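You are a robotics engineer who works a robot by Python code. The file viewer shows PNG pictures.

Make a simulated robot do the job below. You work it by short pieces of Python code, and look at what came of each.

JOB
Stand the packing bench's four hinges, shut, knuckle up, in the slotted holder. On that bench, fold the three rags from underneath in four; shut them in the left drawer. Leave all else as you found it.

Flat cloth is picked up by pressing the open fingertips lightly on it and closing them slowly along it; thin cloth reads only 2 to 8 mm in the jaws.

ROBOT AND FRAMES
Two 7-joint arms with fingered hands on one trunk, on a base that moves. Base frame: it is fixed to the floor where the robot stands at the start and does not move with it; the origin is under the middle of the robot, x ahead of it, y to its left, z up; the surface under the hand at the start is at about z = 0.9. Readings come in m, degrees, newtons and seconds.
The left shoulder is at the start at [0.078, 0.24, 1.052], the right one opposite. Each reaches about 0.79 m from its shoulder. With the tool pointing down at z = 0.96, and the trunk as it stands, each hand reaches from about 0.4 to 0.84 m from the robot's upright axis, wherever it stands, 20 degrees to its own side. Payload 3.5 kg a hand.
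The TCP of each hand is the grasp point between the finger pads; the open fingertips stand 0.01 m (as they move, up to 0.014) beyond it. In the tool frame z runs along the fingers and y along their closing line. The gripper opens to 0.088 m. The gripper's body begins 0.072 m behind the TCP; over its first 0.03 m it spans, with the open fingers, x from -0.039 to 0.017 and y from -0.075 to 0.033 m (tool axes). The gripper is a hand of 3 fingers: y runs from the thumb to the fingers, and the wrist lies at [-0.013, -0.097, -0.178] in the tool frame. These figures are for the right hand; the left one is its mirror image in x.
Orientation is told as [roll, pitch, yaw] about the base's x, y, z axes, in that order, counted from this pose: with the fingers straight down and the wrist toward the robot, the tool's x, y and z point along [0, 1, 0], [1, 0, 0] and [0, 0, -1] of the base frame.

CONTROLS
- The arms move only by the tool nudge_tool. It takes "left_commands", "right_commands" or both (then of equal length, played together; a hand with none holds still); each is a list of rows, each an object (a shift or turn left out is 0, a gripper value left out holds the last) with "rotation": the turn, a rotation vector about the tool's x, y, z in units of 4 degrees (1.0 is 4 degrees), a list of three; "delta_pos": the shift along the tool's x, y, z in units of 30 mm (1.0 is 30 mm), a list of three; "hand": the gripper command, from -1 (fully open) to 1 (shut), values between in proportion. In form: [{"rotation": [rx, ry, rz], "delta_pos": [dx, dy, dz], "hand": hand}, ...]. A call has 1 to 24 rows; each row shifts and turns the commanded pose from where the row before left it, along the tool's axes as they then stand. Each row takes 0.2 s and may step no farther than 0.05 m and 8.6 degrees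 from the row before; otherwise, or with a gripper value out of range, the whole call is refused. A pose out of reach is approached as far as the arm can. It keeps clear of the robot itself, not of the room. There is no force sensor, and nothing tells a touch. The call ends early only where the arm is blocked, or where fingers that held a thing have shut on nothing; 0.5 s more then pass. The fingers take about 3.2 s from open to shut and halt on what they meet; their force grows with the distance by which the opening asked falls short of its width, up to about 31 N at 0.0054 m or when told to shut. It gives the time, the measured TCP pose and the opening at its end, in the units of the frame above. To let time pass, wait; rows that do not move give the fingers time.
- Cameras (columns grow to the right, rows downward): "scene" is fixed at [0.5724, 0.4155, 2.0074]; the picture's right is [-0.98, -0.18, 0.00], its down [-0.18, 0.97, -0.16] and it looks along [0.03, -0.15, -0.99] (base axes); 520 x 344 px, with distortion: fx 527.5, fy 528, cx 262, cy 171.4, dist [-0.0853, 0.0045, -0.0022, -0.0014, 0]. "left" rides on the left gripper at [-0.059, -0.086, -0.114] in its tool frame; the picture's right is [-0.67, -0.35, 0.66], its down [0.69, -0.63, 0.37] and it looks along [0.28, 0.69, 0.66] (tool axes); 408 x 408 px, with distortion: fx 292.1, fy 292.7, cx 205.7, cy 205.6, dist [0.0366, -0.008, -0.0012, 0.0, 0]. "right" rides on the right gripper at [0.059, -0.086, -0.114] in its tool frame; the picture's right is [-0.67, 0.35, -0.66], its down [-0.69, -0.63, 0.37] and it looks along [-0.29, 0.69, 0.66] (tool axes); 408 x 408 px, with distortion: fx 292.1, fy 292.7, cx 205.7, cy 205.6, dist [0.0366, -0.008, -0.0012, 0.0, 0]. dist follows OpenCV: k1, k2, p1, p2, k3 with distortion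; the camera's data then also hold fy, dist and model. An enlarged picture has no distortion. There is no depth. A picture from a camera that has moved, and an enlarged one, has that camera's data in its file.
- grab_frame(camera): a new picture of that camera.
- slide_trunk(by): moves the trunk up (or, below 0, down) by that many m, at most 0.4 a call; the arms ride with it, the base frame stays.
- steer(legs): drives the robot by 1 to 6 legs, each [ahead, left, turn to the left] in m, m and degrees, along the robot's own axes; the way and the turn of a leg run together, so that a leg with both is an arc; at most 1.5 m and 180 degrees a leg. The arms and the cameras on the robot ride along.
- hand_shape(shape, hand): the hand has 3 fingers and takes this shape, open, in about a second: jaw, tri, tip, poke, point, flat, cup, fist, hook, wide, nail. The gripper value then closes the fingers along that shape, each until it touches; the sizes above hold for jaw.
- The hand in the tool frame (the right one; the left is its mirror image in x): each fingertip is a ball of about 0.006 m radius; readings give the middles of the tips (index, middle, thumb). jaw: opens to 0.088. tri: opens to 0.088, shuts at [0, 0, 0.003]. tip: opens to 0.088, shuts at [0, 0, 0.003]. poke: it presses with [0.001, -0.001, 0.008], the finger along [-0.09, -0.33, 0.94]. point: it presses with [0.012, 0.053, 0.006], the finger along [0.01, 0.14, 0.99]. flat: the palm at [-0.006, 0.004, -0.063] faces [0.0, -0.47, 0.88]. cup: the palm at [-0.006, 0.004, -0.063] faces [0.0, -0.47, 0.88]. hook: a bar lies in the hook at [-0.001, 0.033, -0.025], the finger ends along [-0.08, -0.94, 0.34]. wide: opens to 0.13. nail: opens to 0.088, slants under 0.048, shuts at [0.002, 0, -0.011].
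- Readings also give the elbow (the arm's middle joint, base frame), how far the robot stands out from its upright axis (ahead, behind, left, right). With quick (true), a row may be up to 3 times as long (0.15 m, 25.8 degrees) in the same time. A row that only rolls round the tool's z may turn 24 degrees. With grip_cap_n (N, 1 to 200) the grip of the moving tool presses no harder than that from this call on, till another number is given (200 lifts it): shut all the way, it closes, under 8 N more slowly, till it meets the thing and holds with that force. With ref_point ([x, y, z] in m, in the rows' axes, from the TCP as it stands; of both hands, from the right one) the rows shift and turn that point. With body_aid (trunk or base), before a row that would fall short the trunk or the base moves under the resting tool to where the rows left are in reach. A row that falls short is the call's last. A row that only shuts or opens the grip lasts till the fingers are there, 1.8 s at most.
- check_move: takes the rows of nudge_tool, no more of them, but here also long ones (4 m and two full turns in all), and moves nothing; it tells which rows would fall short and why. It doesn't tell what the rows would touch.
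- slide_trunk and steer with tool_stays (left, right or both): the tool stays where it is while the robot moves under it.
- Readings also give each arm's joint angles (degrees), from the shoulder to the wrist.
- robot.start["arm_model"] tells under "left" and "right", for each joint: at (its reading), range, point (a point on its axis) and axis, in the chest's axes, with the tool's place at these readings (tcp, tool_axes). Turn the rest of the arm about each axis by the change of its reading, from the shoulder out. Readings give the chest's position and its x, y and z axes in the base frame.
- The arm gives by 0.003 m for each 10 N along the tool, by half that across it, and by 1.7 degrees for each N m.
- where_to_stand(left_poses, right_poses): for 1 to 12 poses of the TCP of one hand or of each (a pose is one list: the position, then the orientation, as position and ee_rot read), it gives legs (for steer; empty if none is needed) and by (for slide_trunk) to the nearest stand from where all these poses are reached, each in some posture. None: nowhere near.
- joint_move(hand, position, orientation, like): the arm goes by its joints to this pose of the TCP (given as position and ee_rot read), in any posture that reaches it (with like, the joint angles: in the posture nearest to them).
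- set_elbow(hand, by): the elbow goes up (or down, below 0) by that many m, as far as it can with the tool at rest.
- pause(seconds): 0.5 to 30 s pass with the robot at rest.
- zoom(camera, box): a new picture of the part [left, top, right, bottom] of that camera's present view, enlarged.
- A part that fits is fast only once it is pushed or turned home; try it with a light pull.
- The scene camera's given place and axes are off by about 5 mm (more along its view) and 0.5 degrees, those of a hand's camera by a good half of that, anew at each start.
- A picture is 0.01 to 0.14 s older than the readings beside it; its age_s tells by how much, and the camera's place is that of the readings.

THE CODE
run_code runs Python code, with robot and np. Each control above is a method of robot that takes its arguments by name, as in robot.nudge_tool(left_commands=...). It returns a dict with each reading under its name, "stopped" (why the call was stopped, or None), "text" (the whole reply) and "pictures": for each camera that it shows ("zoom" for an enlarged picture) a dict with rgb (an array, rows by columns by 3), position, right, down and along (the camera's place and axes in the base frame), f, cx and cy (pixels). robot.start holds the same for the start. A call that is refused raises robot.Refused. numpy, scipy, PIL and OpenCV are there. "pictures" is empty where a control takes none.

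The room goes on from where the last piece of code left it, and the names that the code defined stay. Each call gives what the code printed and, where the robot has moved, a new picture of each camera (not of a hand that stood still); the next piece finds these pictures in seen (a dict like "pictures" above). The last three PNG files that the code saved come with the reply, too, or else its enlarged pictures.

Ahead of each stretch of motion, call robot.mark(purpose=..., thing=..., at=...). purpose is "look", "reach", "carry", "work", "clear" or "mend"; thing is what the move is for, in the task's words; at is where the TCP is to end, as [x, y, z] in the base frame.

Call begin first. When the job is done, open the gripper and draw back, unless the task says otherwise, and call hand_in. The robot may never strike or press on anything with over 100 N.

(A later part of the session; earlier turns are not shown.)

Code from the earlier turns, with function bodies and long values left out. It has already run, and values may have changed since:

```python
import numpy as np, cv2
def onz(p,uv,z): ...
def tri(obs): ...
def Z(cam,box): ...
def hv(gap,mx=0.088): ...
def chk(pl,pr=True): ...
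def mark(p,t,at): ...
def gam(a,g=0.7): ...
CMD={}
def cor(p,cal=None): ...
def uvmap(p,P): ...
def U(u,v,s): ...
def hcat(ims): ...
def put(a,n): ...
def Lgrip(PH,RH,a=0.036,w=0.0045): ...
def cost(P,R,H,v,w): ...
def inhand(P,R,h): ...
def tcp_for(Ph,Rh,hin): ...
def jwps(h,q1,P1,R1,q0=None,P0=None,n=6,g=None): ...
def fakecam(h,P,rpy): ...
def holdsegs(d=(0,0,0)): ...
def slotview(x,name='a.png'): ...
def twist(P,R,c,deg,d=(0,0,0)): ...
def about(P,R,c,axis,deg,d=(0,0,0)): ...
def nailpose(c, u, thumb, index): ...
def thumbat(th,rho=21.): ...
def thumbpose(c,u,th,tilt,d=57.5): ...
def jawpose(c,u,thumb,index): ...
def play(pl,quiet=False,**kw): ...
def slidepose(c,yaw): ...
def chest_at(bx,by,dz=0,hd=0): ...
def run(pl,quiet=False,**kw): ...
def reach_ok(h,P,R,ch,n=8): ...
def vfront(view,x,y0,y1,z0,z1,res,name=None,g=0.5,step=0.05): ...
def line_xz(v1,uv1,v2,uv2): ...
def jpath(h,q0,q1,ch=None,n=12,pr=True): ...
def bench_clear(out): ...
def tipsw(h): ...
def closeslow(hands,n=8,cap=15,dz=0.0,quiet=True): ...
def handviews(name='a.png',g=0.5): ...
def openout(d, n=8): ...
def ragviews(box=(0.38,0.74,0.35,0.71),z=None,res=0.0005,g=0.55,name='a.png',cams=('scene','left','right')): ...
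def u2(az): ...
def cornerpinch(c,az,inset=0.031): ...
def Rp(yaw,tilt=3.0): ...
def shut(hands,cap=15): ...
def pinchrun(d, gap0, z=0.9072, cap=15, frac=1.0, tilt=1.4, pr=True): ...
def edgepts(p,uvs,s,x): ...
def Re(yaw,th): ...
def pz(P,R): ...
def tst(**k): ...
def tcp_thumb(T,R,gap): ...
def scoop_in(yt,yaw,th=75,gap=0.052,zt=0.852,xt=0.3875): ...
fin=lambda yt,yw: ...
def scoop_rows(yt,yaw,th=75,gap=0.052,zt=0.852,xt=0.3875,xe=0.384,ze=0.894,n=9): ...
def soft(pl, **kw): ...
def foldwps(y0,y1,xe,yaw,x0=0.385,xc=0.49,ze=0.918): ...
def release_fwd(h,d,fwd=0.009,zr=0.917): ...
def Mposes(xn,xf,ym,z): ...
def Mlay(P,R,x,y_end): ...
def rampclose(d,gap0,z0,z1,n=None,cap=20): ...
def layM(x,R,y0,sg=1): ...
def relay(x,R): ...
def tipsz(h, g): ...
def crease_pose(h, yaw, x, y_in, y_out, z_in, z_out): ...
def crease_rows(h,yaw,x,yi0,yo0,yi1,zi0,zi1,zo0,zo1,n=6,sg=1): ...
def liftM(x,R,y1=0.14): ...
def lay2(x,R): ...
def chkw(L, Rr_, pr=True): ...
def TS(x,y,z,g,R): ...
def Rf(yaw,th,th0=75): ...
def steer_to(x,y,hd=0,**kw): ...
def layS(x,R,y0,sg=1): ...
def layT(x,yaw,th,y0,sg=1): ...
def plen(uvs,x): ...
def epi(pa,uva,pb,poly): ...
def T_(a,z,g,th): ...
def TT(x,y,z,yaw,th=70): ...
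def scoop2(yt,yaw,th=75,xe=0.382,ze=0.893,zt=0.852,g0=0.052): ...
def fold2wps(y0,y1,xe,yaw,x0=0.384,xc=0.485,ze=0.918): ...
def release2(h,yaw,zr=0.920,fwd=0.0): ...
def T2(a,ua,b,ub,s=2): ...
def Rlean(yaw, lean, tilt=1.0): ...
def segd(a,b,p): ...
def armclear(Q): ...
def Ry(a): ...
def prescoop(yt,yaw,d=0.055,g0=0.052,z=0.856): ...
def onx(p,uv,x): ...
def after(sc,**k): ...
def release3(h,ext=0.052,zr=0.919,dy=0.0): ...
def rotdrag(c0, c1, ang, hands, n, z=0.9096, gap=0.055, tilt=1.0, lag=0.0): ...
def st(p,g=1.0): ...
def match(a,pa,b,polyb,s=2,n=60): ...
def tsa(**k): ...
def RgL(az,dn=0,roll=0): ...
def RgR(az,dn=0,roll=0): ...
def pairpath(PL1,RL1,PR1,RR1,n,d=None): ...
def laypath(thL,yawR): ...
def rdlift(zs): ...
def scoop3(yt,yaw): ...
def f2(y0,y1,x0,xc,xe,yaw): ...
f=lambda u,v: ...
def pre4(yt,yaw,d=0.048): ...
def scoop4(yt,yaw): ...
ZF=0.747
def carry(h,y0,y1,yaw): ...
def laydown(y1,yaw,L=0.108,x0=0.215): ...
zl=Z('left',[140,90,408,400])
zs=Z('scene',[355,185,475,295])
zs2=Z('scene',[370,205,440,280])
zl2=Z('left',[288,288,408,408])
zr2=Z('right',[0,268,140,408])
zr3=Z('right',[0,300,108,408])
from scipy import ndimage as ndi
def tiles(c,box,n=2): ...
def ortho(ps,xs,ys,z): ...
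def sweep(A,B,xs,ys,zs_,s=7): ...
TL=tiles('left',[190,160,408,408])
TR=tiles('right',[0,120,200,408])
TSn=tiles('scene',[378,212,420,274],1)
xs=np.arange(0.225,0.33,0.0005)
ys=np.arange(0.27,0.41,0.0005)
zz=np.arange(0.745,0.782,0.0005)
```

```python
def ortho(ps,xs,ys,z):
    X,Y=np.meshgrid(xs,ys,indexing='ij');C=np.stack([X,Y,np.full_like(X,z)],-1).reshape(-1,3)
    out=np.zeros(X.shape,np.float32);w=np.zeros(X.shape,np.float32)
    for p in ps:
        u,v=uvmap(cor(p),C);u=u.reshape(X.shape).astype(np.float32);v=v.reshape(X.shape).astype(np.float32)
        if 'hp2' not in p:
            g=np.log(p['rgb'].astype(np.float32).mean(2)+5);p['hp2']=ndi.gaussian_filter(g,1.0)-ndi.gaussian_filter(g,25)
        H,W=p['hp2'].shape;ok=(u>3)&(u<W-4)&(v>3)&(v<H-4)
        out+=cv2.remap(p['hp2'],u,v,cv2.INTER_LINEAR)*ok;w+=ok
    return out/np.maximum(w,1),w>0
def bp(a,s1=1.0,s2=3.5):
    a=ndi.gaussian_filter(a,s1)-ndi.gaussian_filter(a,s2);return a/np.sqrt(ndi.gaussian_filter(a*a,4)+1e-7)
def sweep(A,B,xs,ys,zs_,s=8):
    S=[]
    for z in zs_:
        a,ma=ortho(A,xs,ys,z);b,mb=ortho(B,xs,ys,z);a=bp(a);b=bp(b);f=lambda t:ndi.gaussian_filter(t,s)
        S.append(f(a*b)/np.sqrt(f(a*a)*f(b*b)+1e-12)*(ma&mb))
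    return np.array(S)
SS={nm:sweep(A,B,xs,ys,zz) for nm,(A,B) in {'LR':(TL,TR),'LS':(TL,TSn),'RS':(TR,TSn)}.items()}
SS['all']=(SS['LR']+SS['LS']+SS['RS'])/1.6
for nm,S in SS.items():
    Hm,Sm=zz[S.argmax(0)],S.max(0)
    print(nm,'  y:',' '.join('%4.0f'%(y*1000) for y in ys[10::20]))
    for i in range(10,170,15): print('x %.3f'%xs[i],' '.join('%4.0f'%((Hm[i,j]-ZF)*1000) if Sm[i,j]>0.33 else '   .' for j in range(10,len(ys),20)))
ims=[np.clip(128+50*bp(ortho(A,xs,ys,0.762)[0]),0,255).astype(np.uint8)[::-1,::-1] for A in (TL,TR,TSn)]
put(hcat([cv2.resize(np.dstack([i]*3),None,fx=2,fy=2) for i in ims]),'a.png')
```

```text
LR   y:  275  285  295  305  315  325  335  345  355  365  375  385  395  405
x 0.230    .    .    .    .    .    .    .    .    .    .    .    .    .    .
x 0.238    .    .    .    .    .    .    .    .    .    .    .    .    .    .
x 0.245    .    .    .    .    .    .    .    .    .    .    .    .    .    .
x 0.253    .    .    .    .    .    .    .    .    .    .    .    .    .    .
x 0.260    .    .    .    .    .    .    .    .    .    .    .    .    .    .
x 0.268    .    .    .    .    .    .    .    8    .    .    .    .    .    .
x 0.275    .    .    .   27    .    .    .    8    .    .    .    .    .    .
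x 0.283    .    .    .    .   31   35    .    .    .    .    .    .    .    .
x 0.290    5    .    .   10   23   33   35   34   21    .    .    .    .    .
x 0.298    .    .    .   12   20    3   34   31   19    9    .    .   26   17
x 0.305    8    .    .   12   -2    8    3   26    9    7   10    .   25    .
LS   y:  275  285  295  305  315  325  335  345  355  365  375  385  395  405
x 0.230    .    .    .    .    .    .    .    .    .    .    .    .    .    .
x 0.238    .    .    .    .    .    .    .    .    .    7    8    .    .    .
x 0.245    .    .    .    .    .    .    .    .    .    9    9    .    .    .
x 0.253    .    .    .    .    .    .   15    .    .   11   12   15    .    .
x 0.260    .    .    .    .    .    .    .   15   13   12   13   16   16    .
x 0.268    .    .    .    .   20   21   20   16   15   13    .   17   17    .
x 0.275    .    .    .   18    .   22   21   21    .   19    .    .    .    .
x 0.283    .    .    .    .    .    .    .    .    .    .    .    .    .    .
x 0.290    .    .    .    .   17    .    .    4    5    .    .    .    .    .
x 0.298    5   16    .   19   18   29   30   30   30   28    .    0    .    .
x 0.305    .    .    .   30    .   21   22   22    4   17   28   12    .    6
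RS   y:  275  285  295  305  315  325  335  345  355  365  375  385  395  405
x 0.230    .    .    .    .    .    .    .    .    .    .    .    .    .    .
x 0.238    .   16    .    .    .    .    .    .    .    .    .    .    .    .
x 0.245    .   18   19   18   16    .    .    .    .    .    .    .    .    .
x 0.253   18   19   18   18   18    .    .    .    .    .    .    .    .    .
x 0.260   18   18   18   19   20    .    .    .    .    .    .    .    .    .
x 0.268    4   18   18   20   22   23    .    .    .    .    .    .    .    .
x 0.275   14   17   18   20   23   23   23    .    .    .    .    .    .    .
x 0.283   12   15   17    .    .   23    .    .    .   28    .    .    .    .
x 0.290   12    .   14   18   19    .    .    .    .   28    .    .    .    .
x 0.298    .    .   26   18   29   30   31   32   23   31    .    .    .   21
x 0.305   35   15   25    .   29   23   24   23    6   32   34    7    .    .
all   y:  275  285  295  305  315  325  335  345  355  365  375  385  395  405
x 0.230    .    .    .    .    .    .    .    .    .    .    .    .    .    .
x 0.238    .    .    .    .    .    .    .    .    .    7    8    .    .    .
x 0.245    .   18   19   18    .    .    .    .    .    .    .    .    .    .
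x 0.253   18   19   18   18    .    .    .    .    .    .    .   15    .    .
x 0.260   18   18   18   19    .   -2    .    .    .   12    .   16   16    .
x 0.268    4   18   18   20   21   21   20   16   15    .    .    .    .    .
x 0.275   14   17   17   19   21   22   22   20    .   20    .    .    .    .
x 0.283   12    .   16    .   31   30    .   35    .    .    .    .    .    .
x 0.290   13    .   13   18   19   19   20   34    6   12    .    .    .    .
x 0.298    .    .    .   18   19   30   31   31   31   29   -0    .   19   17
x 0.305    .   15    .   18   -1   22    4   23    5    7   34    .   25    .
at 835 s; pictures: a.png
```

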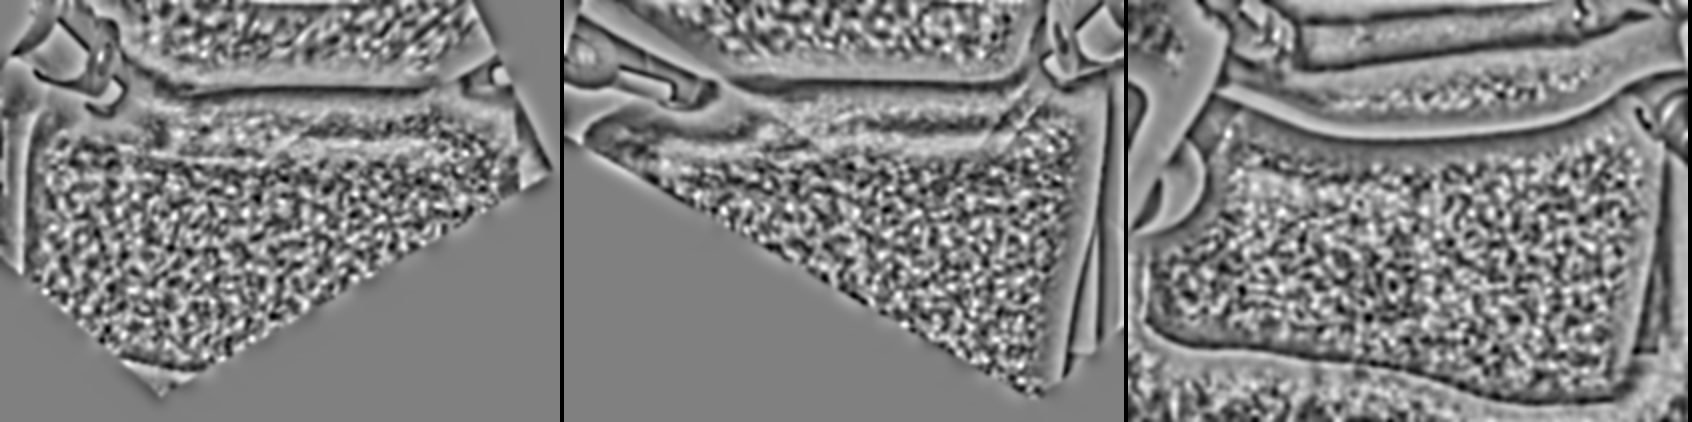

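```python
zs3=Z('scene',[358,195,408,235]);zs4=Z('scene',[358,238,408,278])
put(hcat([cv2.resize(gam(q['rgb'],0.55),None,fx=1.6,fy=1.6) for q in (zs3,zs4)]),'a.png')
zl3=Z('left',[250,0,408,170]);zr3=Z('right',[0,0,158,170])
put(hcat([cv2.resize(gam(q['rgb'],0.45),None,fx=2,fy=2) for q in (zl3,zr3)]),'b.png')
for z in (0.80,0.82,0.84,0.86,0.88):
    print(z,[onz(cor(zs),U(*u,2),z)[:2].round(3).tolist() for u in [(195,140),(225,97),(246,142),(250,70),(315,25),(400,0)]])
```

```text
0.8 [[0.365, 0.277], [0.356, 0.26], [0.346, 0.275], [0.348, 0.248], [0.327, 0.227], [0.297, 0.212]]
0.82 [[0.368, 0.28], [0.36, 0.262], [0.35, 0.277], [0.352, 0.251], [0.331, 0.23], [0.302, 0.216]]
0.84 [[0.372, 0.282], [0.363, 0.265], [0.354, 0.279], [0.356, 0.254], [0.335, 0.233], [0.306, 0.219]]
0.86 [[0.375, 0.284], [0.367, 0.267], [0.358, 0.282], [0.36, 0.256], [0.339, 0.237], [0.311, 0.223]]
0.88 [[0.379, 0.287], [0.371, 0.27], [0.361, 0.284], [0.364, 0.259], [0.343, 0.24], [0.316, 0.226]]
at 835 s; pictures: a.png, b.png
```

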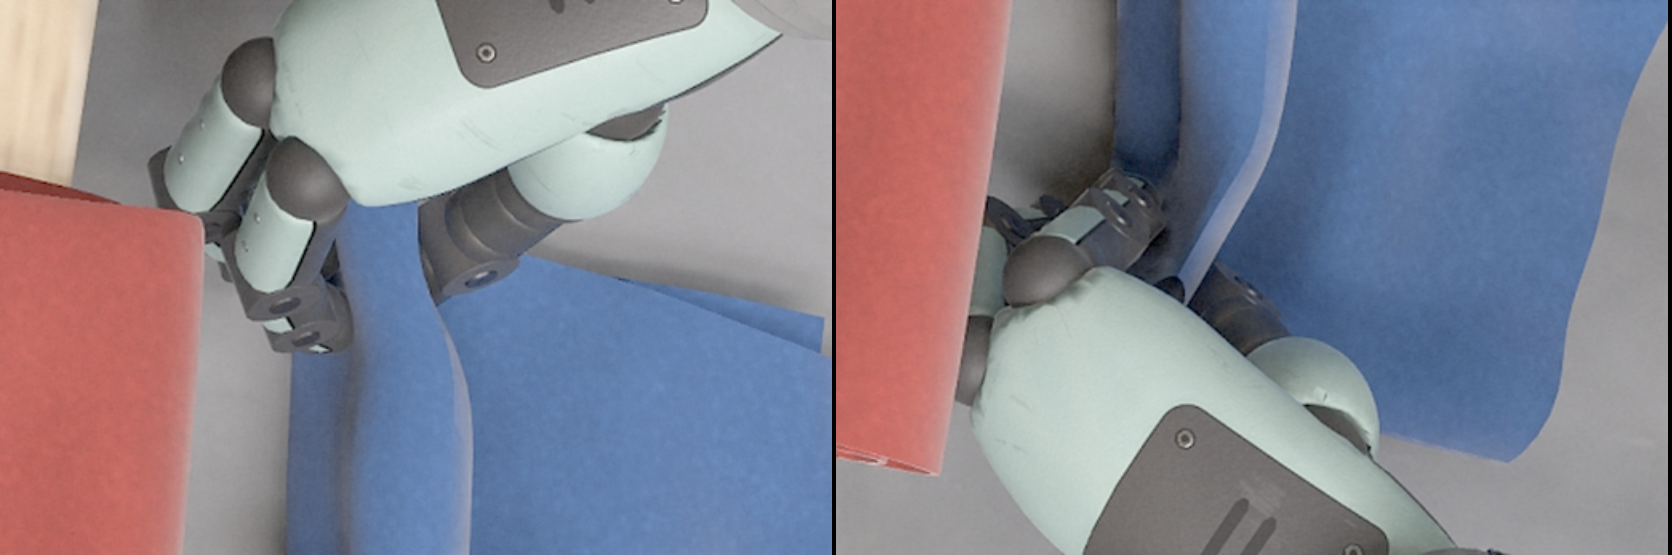

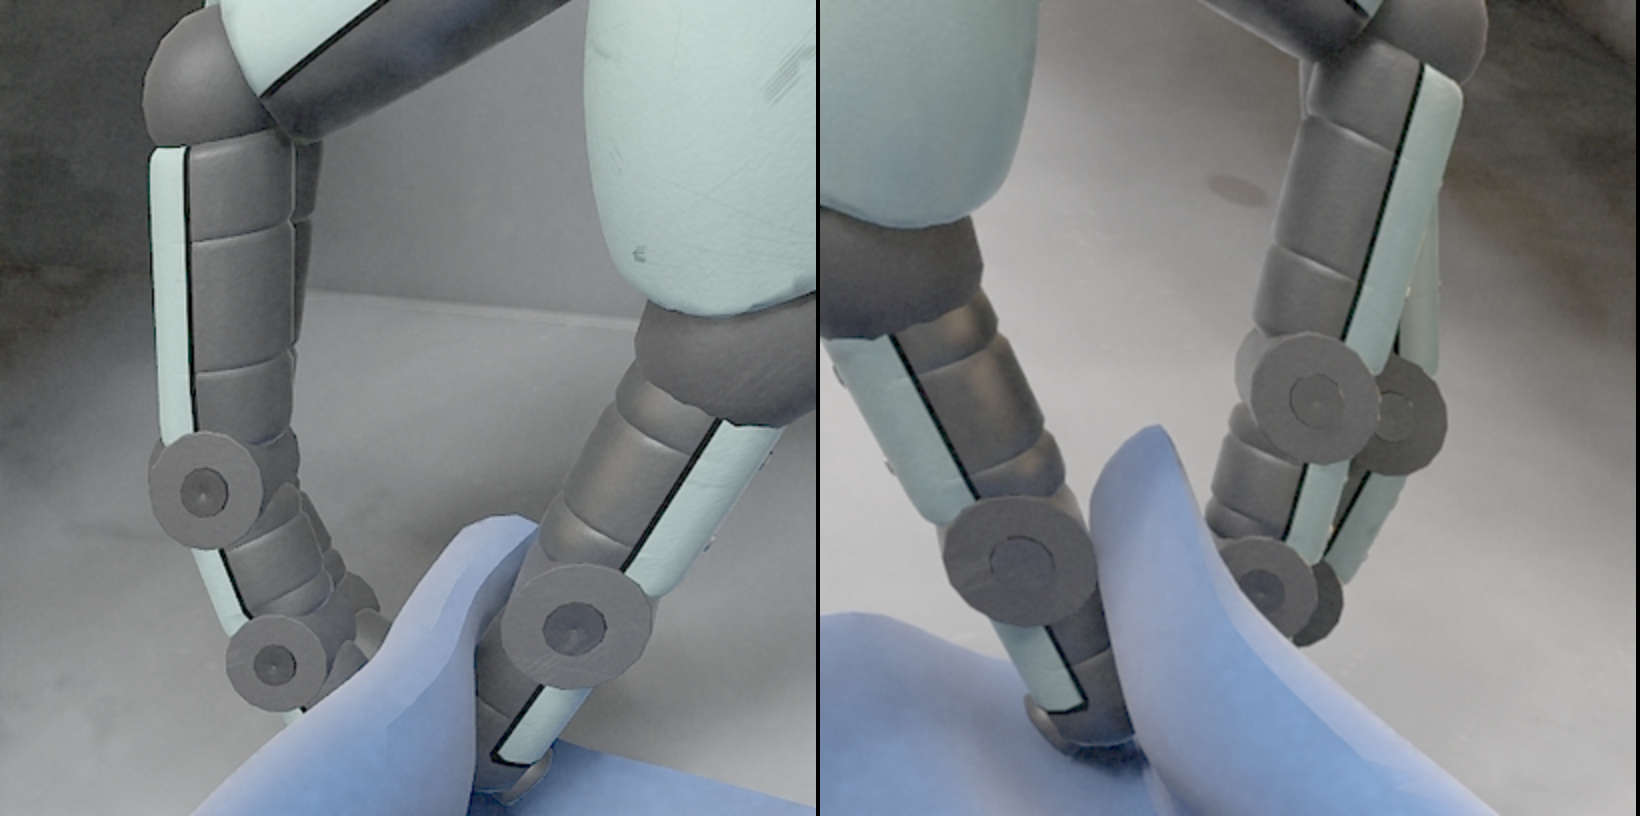

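```python
pl={h:[(CMD[h][0]+np.array(d),CMD[h][1],1.0) for d in [(0.001,0,0.010),(0.002,0,0.024),(0.003,0,0.035)]] for h in ('left','right')}
mark('mend','blue rag',pl['right'][-1][0])
soft(pl,grip_cap_n=15)
zs2=Z('scene',[360,205,440,280]);zl=Z('left',[140,90,408,408]);zr=Z('right',[0,90,268,408])
put(cv2.resize(gam(zs2['rgb'],0.55),None,fx=3,fy=3),'a.png')
put(hcat([cv2.resize(gam(q['rgb'],0.55),None,fx=2,fy=2) for q in (zl,zr)]),'b.png')
```

```text
left gap 0.0 tips [[-6.1, 0.4, 2.9], [5.7, 1.4, 4.3], [-0.7, -12.3, 3.4]] [0.3255 0.382  0.8013] off [0.5 2.2 1.3] q [20.2, 19.7, -11.1, 86.5, 61.9, -67.5, 18.7]
right gap 0.0046 tips [[4.3, 6.1, 1.8], [-9.4, 5.8, 1.5], [1.1, -6.7, 2.2]] [0.326  0.2857 0.7998] off [ 1.  -1.5 -0.2] q [41.4, 11.2, -47.7, 72.7, 39.0, -52.4, 57.3]
at 836 s; pictures: scene, right, left, a.png, b.png
```

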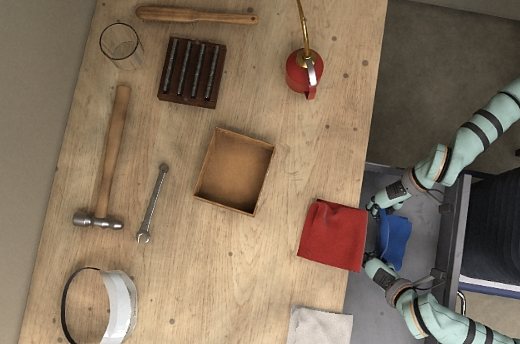

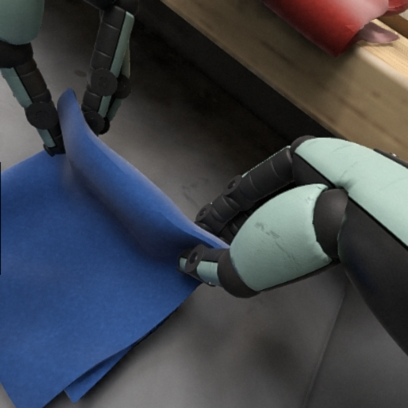

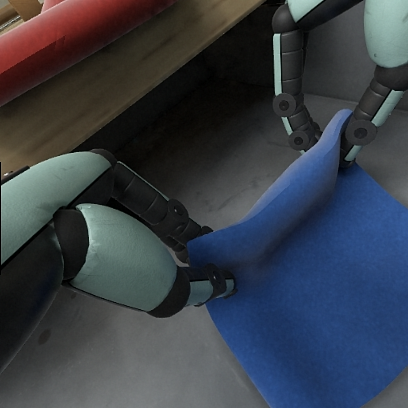

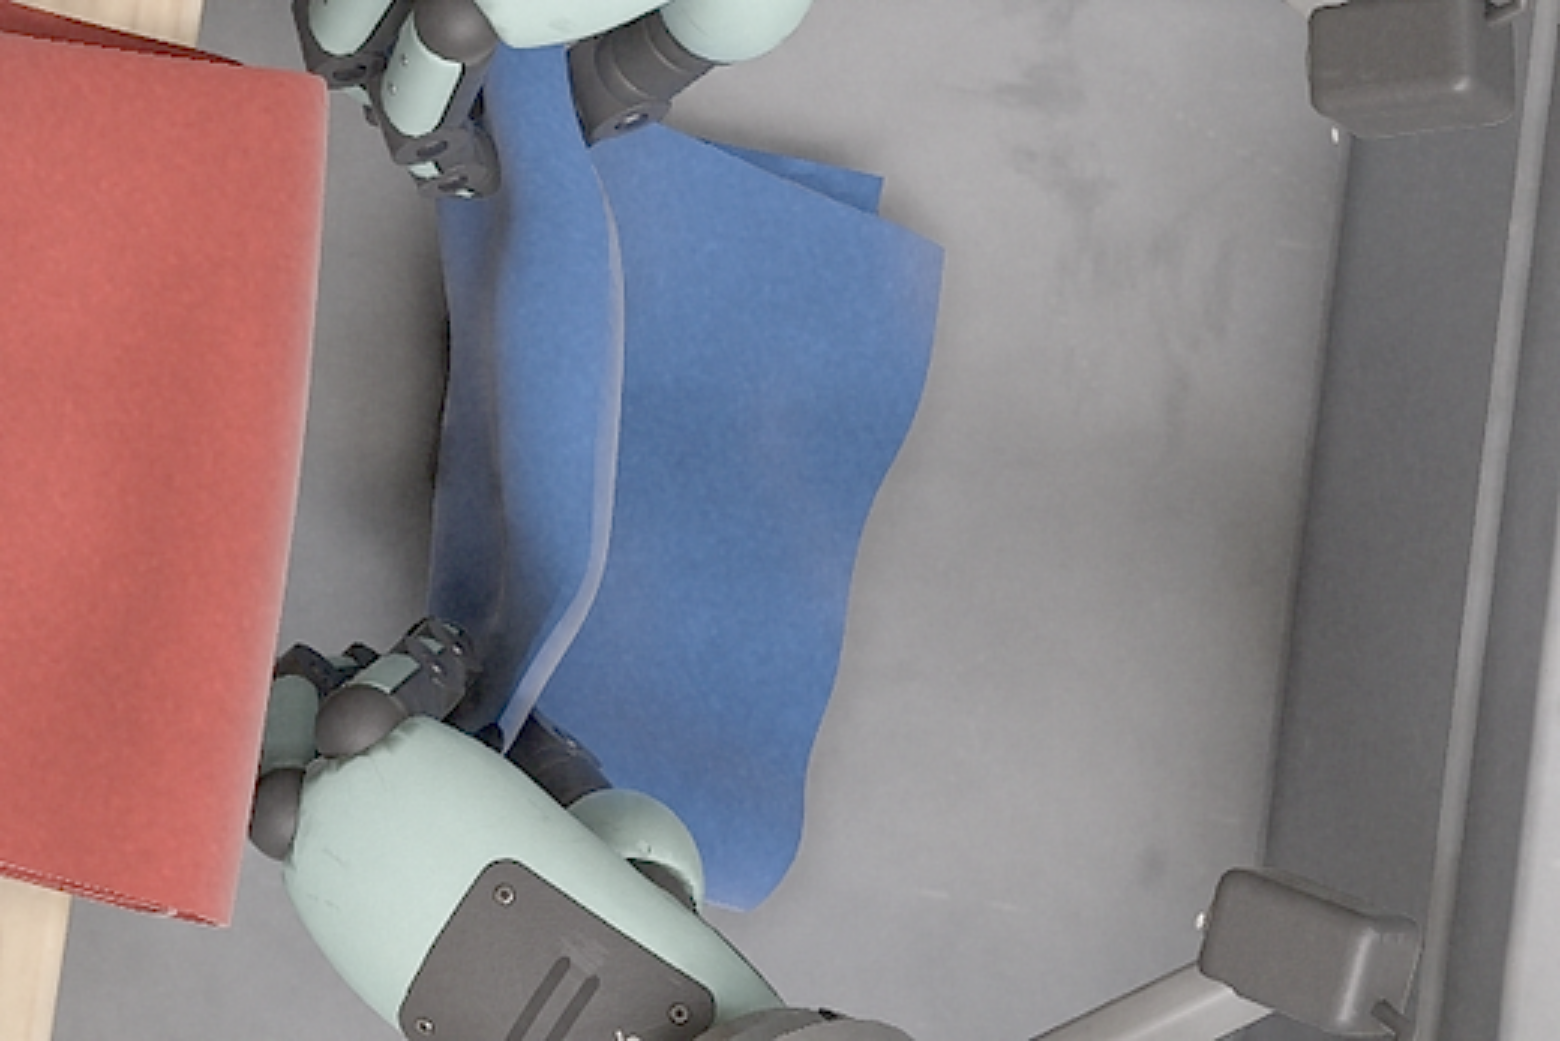

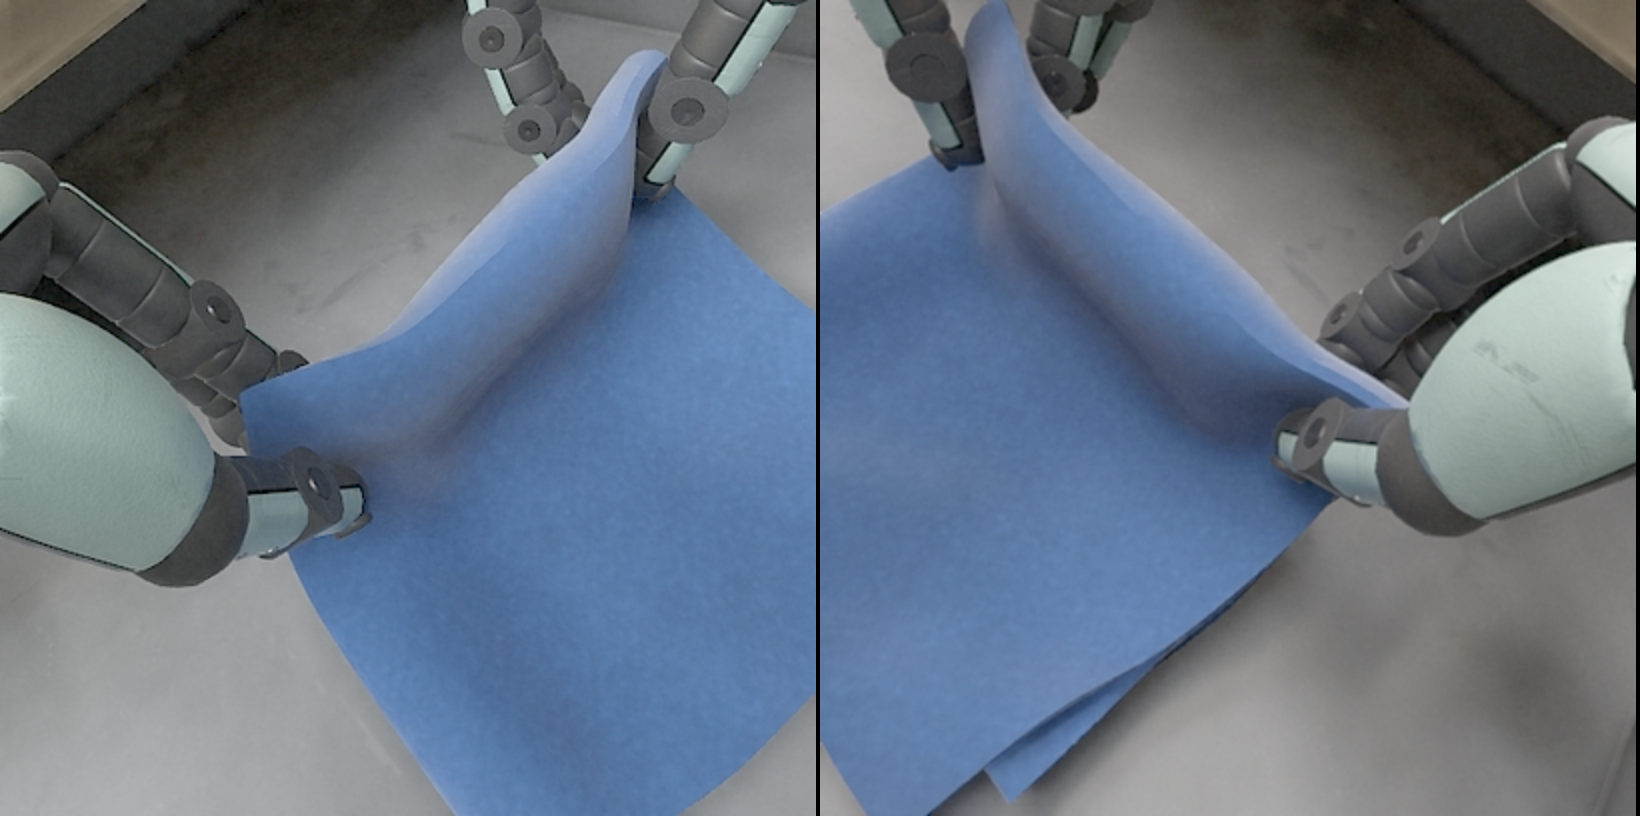

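```python
zr2=Z('right',[50,310,150,408]);zr3=Z('right',[110,260,210,360])
put(hcat([cv2.resize(gam(q['rgb'],0.42),None,fx=2,fy=2) for q in (zr2,zr3)]),'b.png')
def hmap(TL,TR,TSn,xs,ys,zz,thr=0.33,sx=15,sy=20):
    SS={nm:sweep(A,B,xs,ys,zz) for nm,(A,B) in {'LS':(TL,TSn),'RS':(TR,TSn)}.items() if A and B}
    S=np.max(list(SS.values()),0)+0.5*np.min(list(SS.values()),0).clip(0)
    Hm,Sm=zz[S.argmax(0)],S.max(0)
    print('    y: ',' '.join('%4.0f'%(y*1000) for y in ys[10::sy]))
    for i in range(10,len(xs),sx): print('x %.3f'%xs[i],' '.join('%4.0f'%((Hm[i,j]-ZF)*1000) if Sm[i,j]>thr else '   .' for j in range(10,len(ys),sy)))
TL=tiles('left',[190,160,408,408]);TR=tiles('right',[0,120,200,408]);TSn=tiles('scene',[378,212,420,274],1)
hmap(TL,TR,TSn,np.arange(0.235,0.32,0.0005),ys,np.arange(0.745,0.80,0.0005))
```

```text
y:   275  285  295  305  315  325  335  345  355  365  375  385  395  405
x 0.240    .    .    9   10    .    .    .    .    .   52    .    .    .    .
x 0.247    .   14   15   14    .    .    .    .    4    5    7    .    .    .
x 0.255    .   18   16   15   12    .    .    .    7    6    7    .    .    .
x 0.263   16   18   16   14    .    .   11   10    8    7    8   13    .    .
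x 0.270   18   18   15   15   14   15   13   10    9    8    9    .    .    .
x 0.278   18   17   15   15   14   15   12   11   -0    9   10    .    .    .
x 0.285   17   17   17   15   15   15   12    .   10   13   36    .    .    .
x 0.293    .    .   18    4    .    .    .    .   10    .    .    .    .    .
x 0.300    .    .    .   39   47    .   49   48   29    .   32    .    .   23
x 0.308    .    .    .    .    .   21    .   53   37   33   33    .    .   22
x 0.315   38   31   30   27   28   30   33   36   39   38   52    2    .    .
at 836 s; pictures: b.png
```

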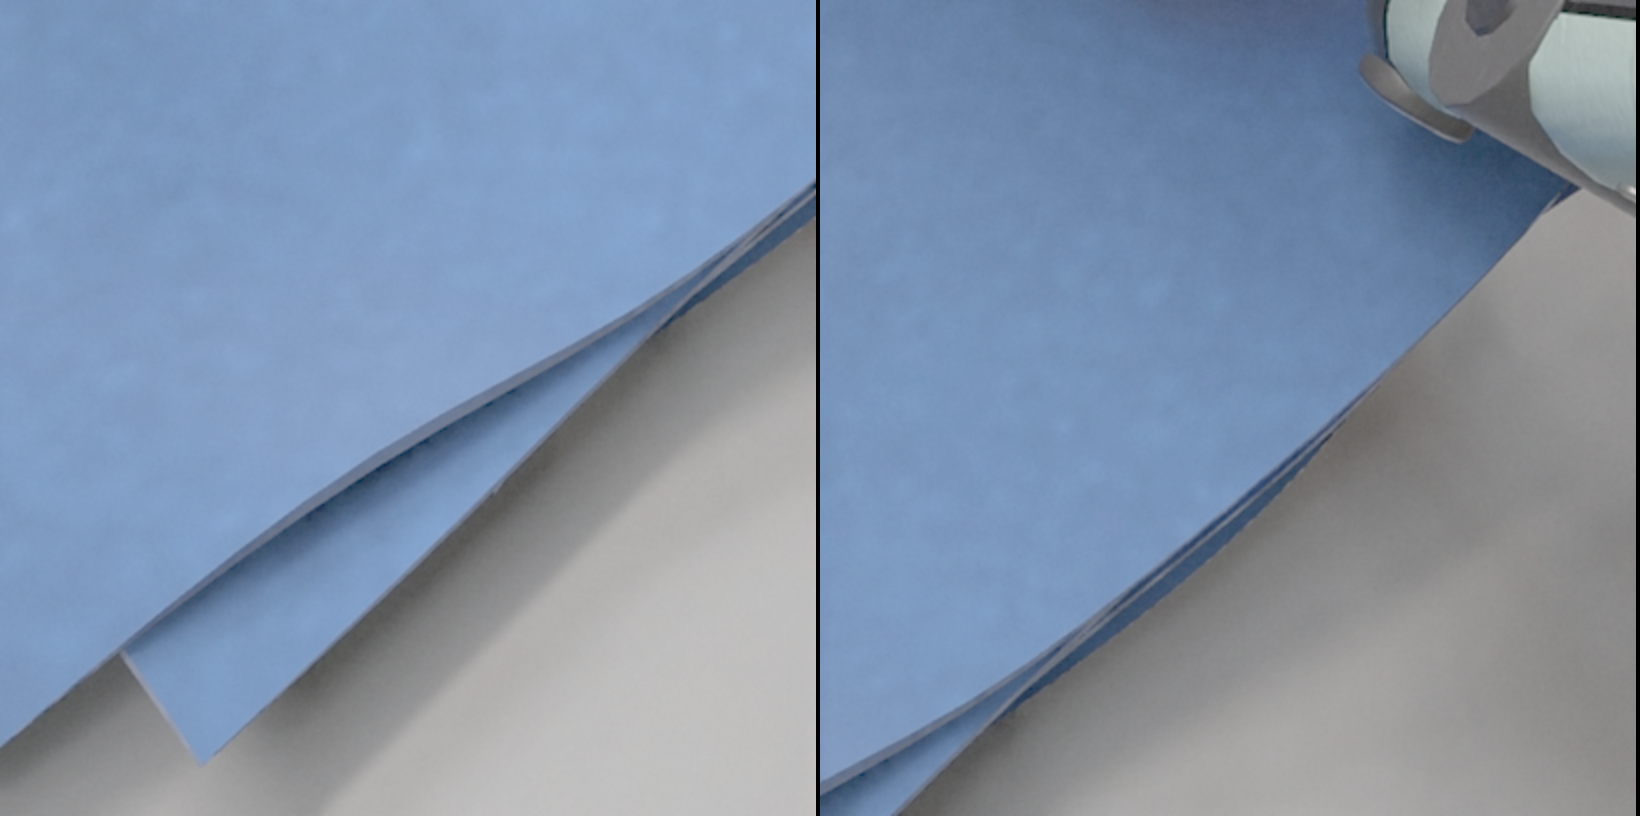

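```python
def seqh(h,W):
    yaw=-28 if h=='left' else 28;sg=1 if h=='left' else -1;y=CMD[h][0][1]
    return [(np.array([x,y+sg*dy,z]),Rf(yaw,th,50),1.0 if g is None else hv(g)) for x,dy,z,th,g in W]
Wd=[(0.331,0,0.791,0,None),(0.339,0,0.780,0,None),(0.346,0,0.771,0,None),(0.350,0,0.767,0,None)]
Wr=[(0.353,-0.001,0.767,0,0.013),(0.357,-0.002,0.767,0,0.019),(0.361,-0.003,0.768,1,0.024),(0.365,-0.004,0.769,2,0.029),(0.369,-0.005,0.771,4,0.034),(0.372,-0.005,0.777,8,0.038),(0.372,-0.005,0.786,13,0.04),(0.368,-0.005,0.796,18,0.04)]
pl={h:seqh(h,Wd+Wr) for h in ('left','right')}
print(chk(pl,False)['text'].split('\n')[0])
assert chk(pl,False)['text'].startswith('every row')
mark('carry','blue rag',pl['right'][3][0])
soft(pl,grip_cap_n=15)
zs2=Z('scene',[355,205,435,280]);zl=Z('left',[140,130,408,408]);zr=Z('right',[0,130,268,408])
put(cv2.resize(gam(zs2['rgb'],0.55),None,fx=2,fy=2),'a.png')
put(hcat([cv2.resize(gam(q['rgb'],0.5),None,fx=2,fy=2) for q in (zl,zr)]),'b.png')
```

```text
every row is in reach
left gap 0.0382 tips [[-5.7, 26.2, 2.8], [9.0, 25.7, 2.5], [0.1, -25.0, 2.8]] [0.3686 0.3767 0.7972] off [0.6 1.9 1.2] q [20.0, 17.0, -11.0, 79.6, 58.8, -43.0, -5.1]
right gap 0.0375 tips [[5.3, 25.7, 4.2], [-8.7, 26.2, 3.2], [-0.4, -27.5, 3.8]] [0.369  0.2909 0.7966] off [ 1.  -1.3  0.6] q [38.9, 6.1, -44.0, 64.1, 12.9, -32.3, 52.6]
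at 839 s; pictures: scene, right, left, a.png, b.png
```

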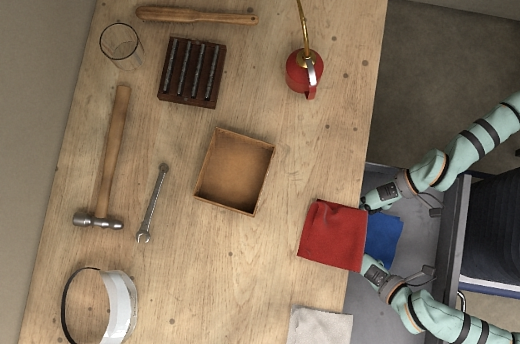

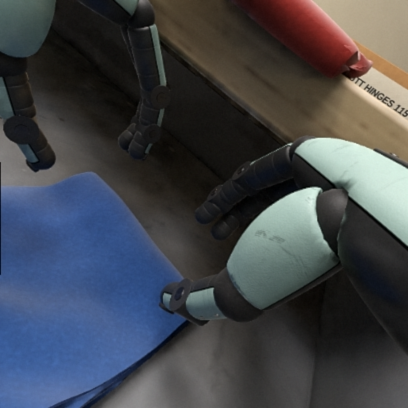

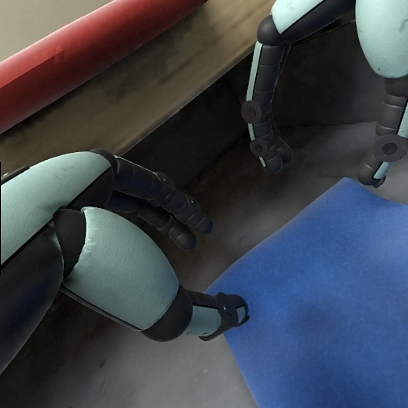

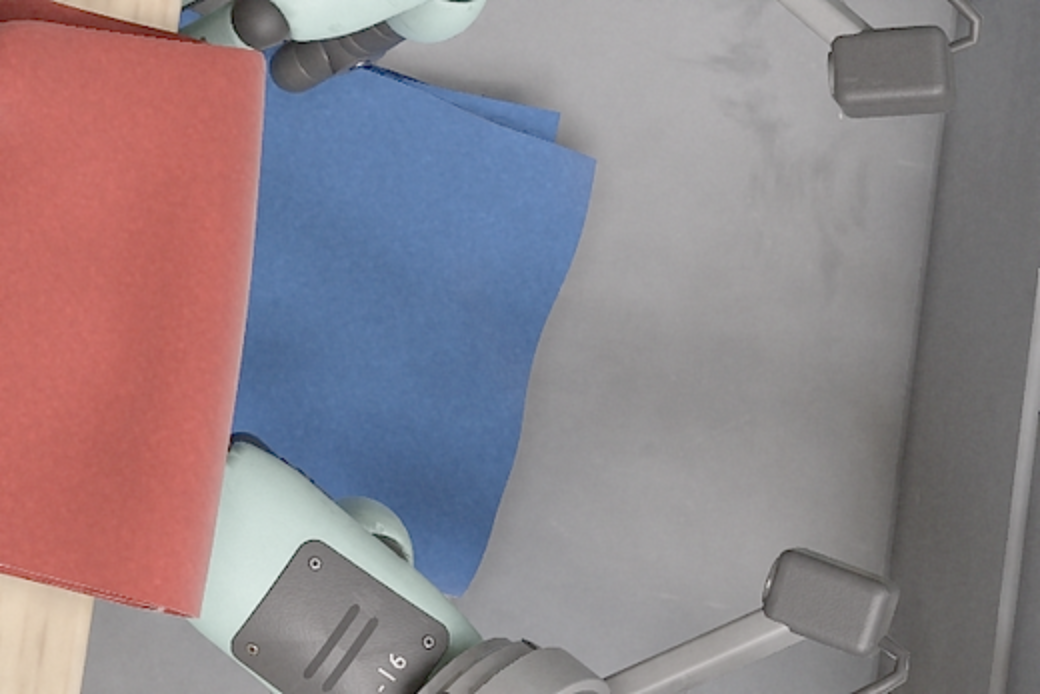

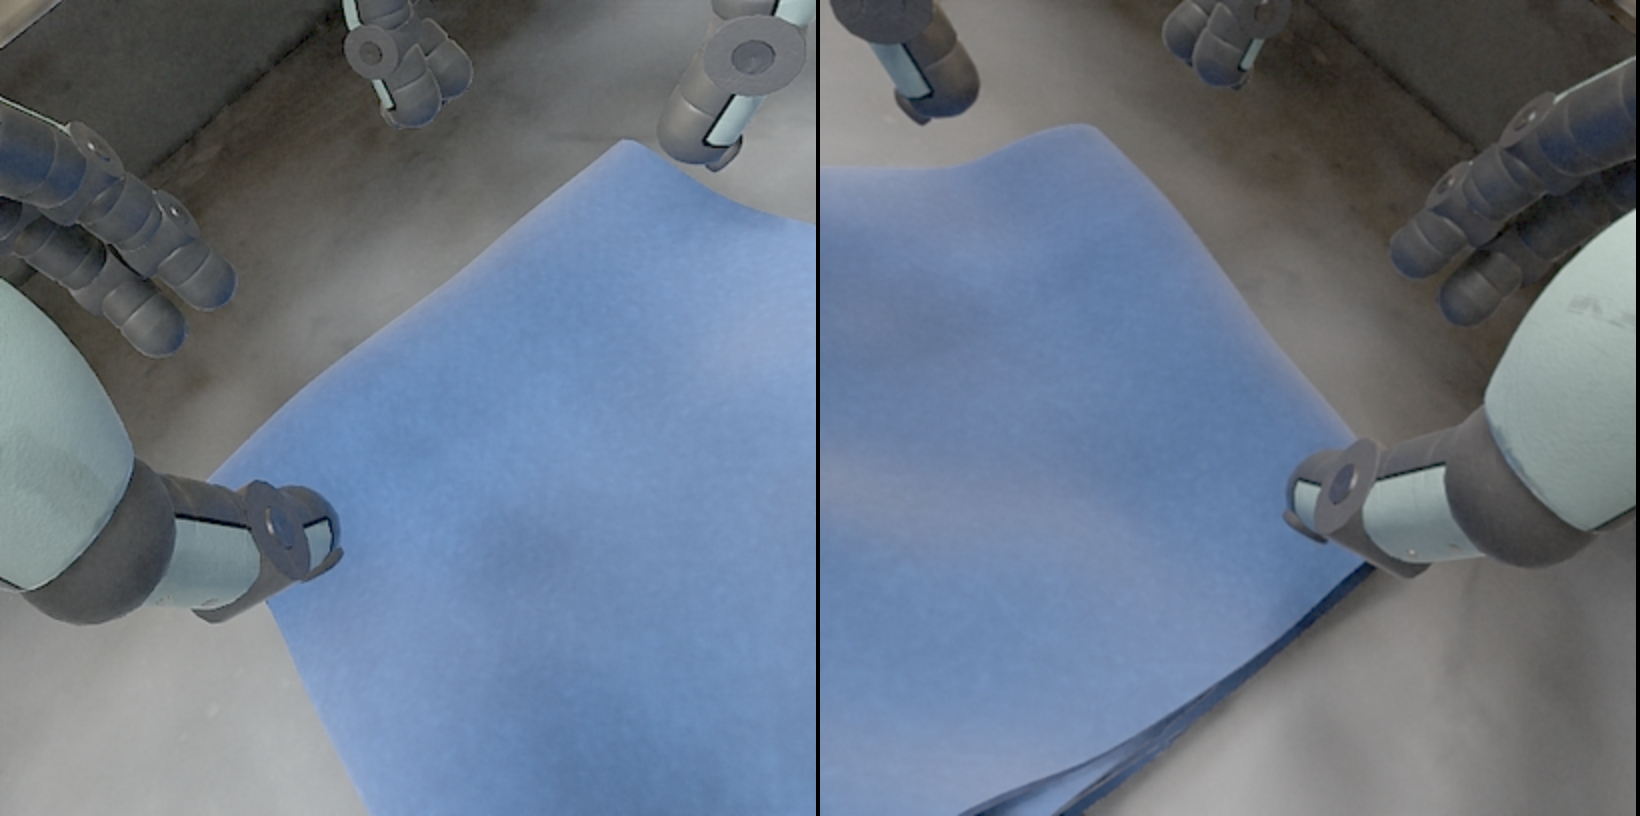

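```python
zs5=Z('scene',[290,190,380,280]);zr5=Z('right',[290,10,400,120]);zr6=Z('right',[30,318,190,408])
put(cv2.resize(gam(zs5['rgb'],0.7),None,fx=2,fy=2),'a.png')
put(hcat([cv2.resize(gam(q['rgb'],0.5),None,fx=2,fy=2) for q in (zr5,zr6)]),'b.png')
for u in [(265,52),(200,616)]: print(onz(cor(zs2),U(*u,2),0.906).round(4))
for u in [(597,160),(560,113),(465,597)]: print(onz(cor(zs2),U(*u,2),0.757).round(4))
print(onz(cor(zl),U(630,141,2),0.76),onz(cor(zr),U(1085-820,125,2),0.76))
TL=tiles('left',[190,160,408,408]);TR=tiles('right',[0,150,200,408]);TSn=tiles('scene',[360,212,410,274],1)
hmap(TL,TR,TSn,np.arange(0.25,0.36,0.0005),ys,np.arange(0.745,0.785,0.0005))
```

```text
[0.375  0.2946 0.906 ]
[0.3713 0.4228 0.906 ]
[0.2591 0.2908 0.757 ]
[0.2701 0.2803 0.757 ]
[0.2776 0.4072 0.757 ]
[0.38315339 0.26608531 0.76      ] [0.40142217 0.39354732 0.76      ]
    y:   275  285  295  305  315  325  335  345  355  365  375  385  395  405
x 0.255    .    .    .    .    .    .    .    .    .    .    .    .    .    .
x 0.263    .    .    .    .    .    .    .    .    .    .    .    .    .    .
x 0.270    .    .    .    .    .    .    .    .    .    .    .    .    .    .
x 0.278    .    .    .    .    .    .    .    .    .    .    .    .    .    .
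x 0.285    .    .   17    .    .    .    .    .    .    .    .    .    .    .
x 0.293    .   19   15   13    .    .    .    .    .    7    .    .    .    .
x 0.300    .   17   13   13   13    .    .    8    6    7    .    .    .    .
x 0.308    .    .   12   13   13    .    8    .    6    7    8    .    .    .
x 0.315    3   12   12   12    .    .    .    6    6    7    8    .    .    .
x 0.323    .    .   10   11    .    7    6    6    7    7    7    .    .    .
x 0.330    .    .    9    9    9    6    6    6    6    6    7    .    .    .
x 0.338    6   35    8    8    7    6    6    5    5    6    .    .    .    .
x 0.345   34   35    8    8    7    .    .    .    .    .   37    7   15   23
x 0.353   -2    .   32   37    6   38    .    .    .    .    .    .   17   14
at 839 s; pictures: a.png, b.png
```

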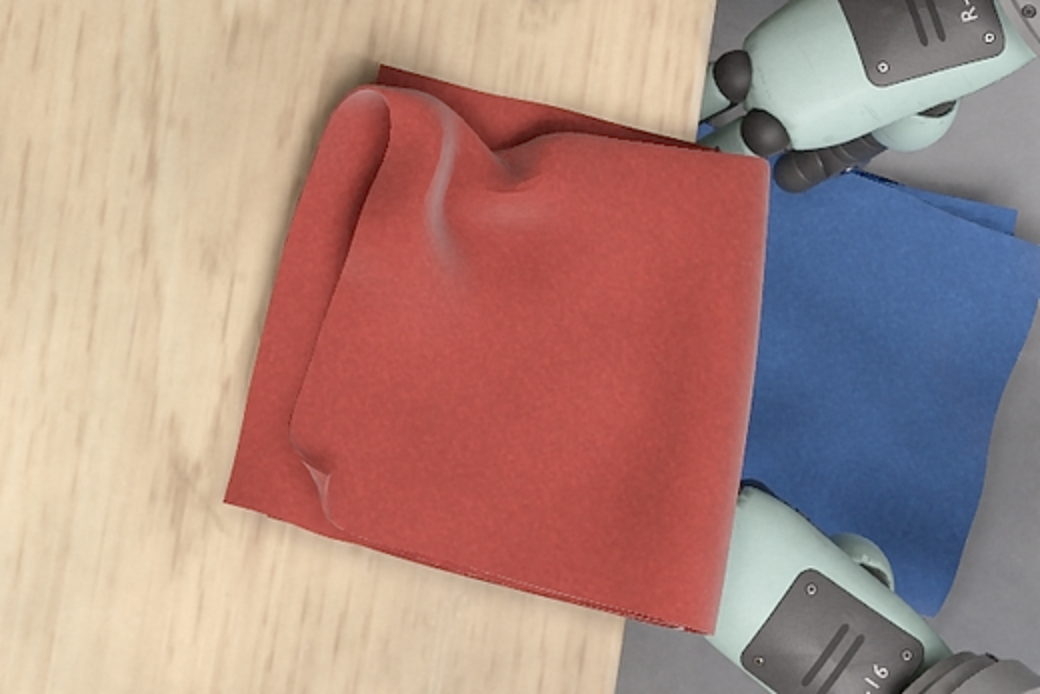

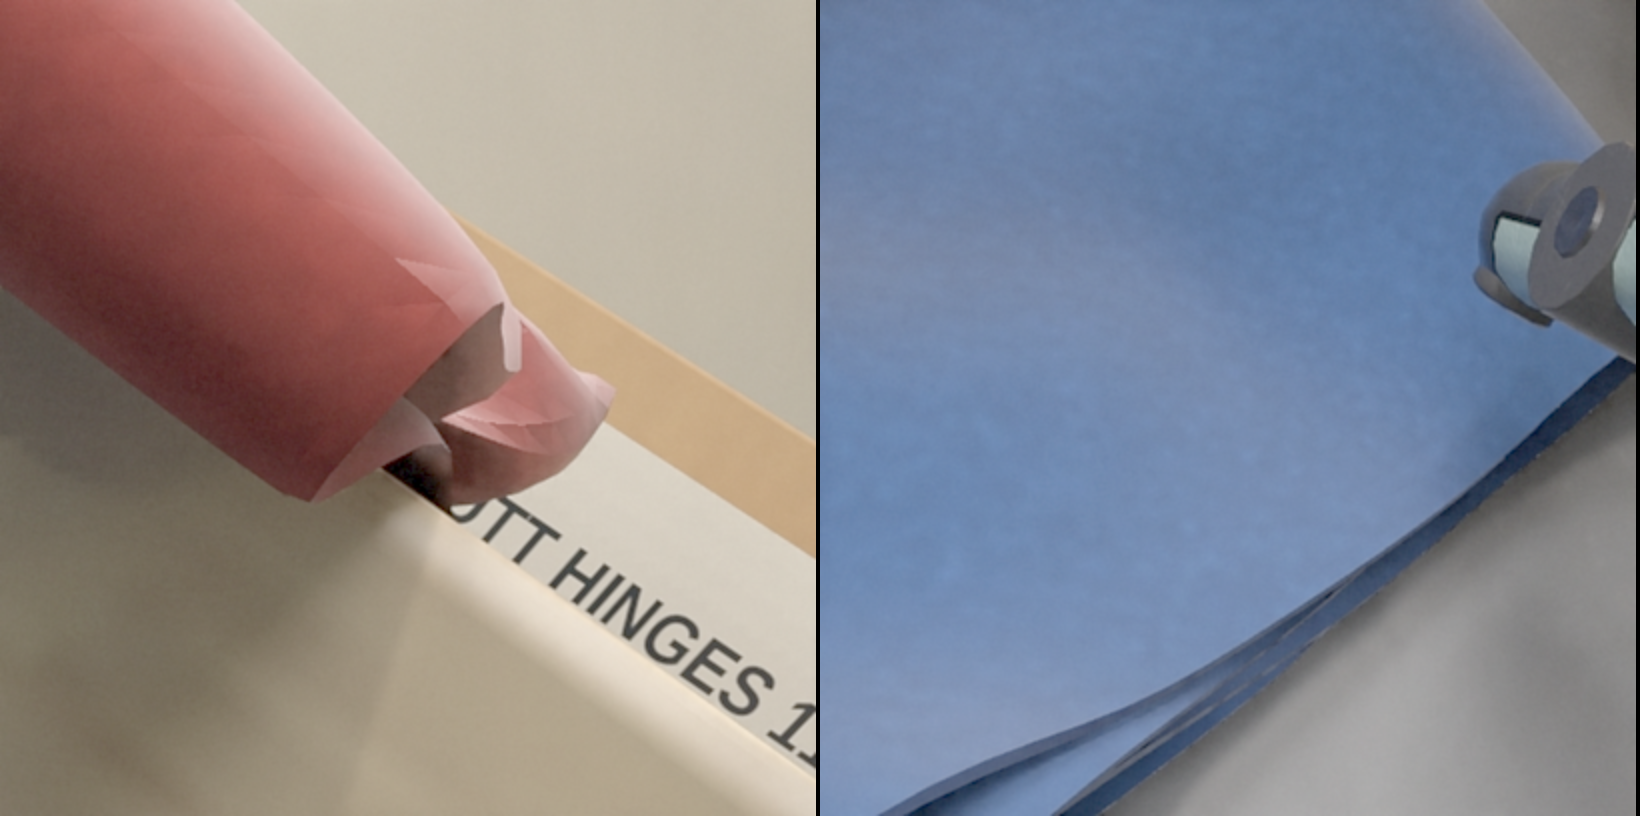

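```python
ytl,ytr=0.408,0.308
aL,aR=pre4(ytl,-28,0.056),pre4(ytr,28,0.056)
print(aL[0],aR[0])
def rise(h,a):
    yaw=-28 if h=='left' else 28;y0=CMD[h][0][1];y1=a[0][1]
    W=[(0.345,0.05,0.808,20,0.042),(0.320,0.2,0.828,23,0.045),(0.305,0.5,0.865,32,0.05),(0.314,0.85,0.898,44,0.052)]
    return [(np.array([x,y0+f*(y1-y0),z]),Rf(yaw,th,50),hv(g)) for x,f,z,th,g in W]+[a]
pl=tsa(left=rise('left',aL),right=rise('right',aR),v=0.03,blend=0.02,lock=True)
print([np.round(s[0],3).tolist() for s in pl['right']])
mark('reach','red rag',aR[0])
run(pl,grip_cap_n=200)
steer_to(-0.186,0.42,0,tool_stays='both')
```

```text
[0.35392708 0.42531933 0.90019567] [0.35392708 0.29068067 0.90019567]
8 every row is in reach
[[0.355, 0.292, 0.803], [0.332, 0.292, 0.818], [0.316, 0.292, 0.839], [0.308, 0.291, 0.863], [0.31, 0.291, 0.883], [0.321, 0.291, 0.897], [0.343, 0.291, 0.9], [0.354, 0.291, 0.9]]
t 841.7 stopped: None base [-0.1884, 0.226, -0.6] trunk [-0.291, 0.164]
  left [0.3543, 0.4274, 0.9006] [-0.1, -50.2, -27.6] gap 0.0527 jaw q [13.9, 42.5, -28.2, 96.6, 78.7, 3.7, -38.5] elb [-0.072, 0.653, 0.99] | off mm [0.4 2.1 0.4] deg 0.4
  right [0.3544, 0.2897, 0.9003] [-0.2, -50.1, 28.3] gap 0.0536 jaw q [22.8, 1.7, -34.7, 84.0, -35.8, -18.6, 56.5] elb [-0.038, 0.001, 0.934] | off mm [ 0.5 -1.   0.1] deg 0.2
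t 846.2 stopped: None base [-0.189, 0.4139, -0.3] trunk [-0.291, 0.164]
  left [0.3548, 0.423, 0.9015] [0.0, -50.1, -27.7] gap 0.0527 jaw q [11.3, -7.5, -12.8, 92.1, 42.4, -20.4, -37.2] elb [-0.092, 0.608, 0.921] | off mm [0. 0. 0.] deg 0.0
  right [0.3539, 0.2858, 0.9006] [-0.1, -50.1, 28.4] gap 0.0536 jaw q [15.8, 32.4, -30.0, 98.1, -22.9, -8.3, 60.6] elb [-0.062, 0.033, 0.962] | off mm [0. 0. 0.] deg 0.0
at 846 s; pictures: scene, right, left
```

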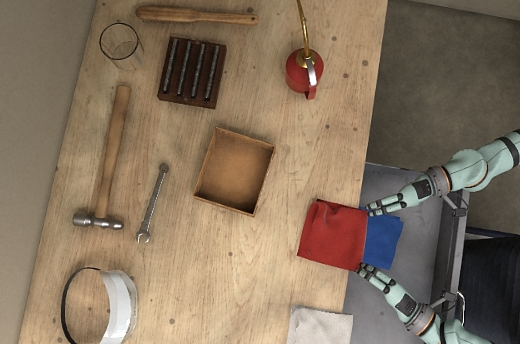

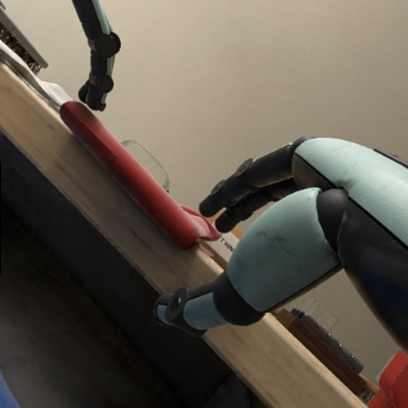

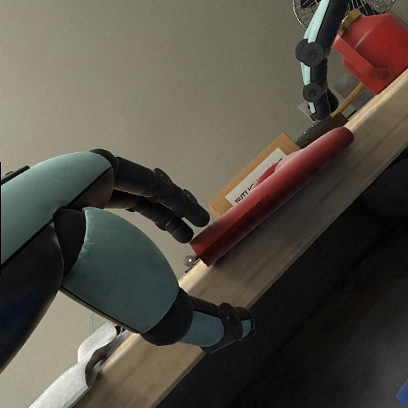

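```python
zl=Z('left',[160,80,390,310]);zr=Z('right',[18,60,248,290])
put(hcat([cv2.resize(gam(q['rgb'],0.55),None,fx=2,fy=2) for q in (zl,zr)]),'a.png')
zs=Z('scene',[290,190,420,290]);put(cv2.resize(gam(zs['rgb'],0.65),None,fx=2,fy=2),'b.png')
print(tipsw('left'),tipsw('right'))
```

```text
[[0.37226435 0.40773203 0.92473996]
 [0.37932078 0.42040422 0.92391993]
 [0.33801156 0.43124941 0.87477107]] [[0.37239247 0.30124742 0.92243726]
 [0.37858691 0.28856942 0.92318378]
 [0.33672486 0.27684932 0.8733853 ]]
at 846 s; pictures: a.png, b.png
```

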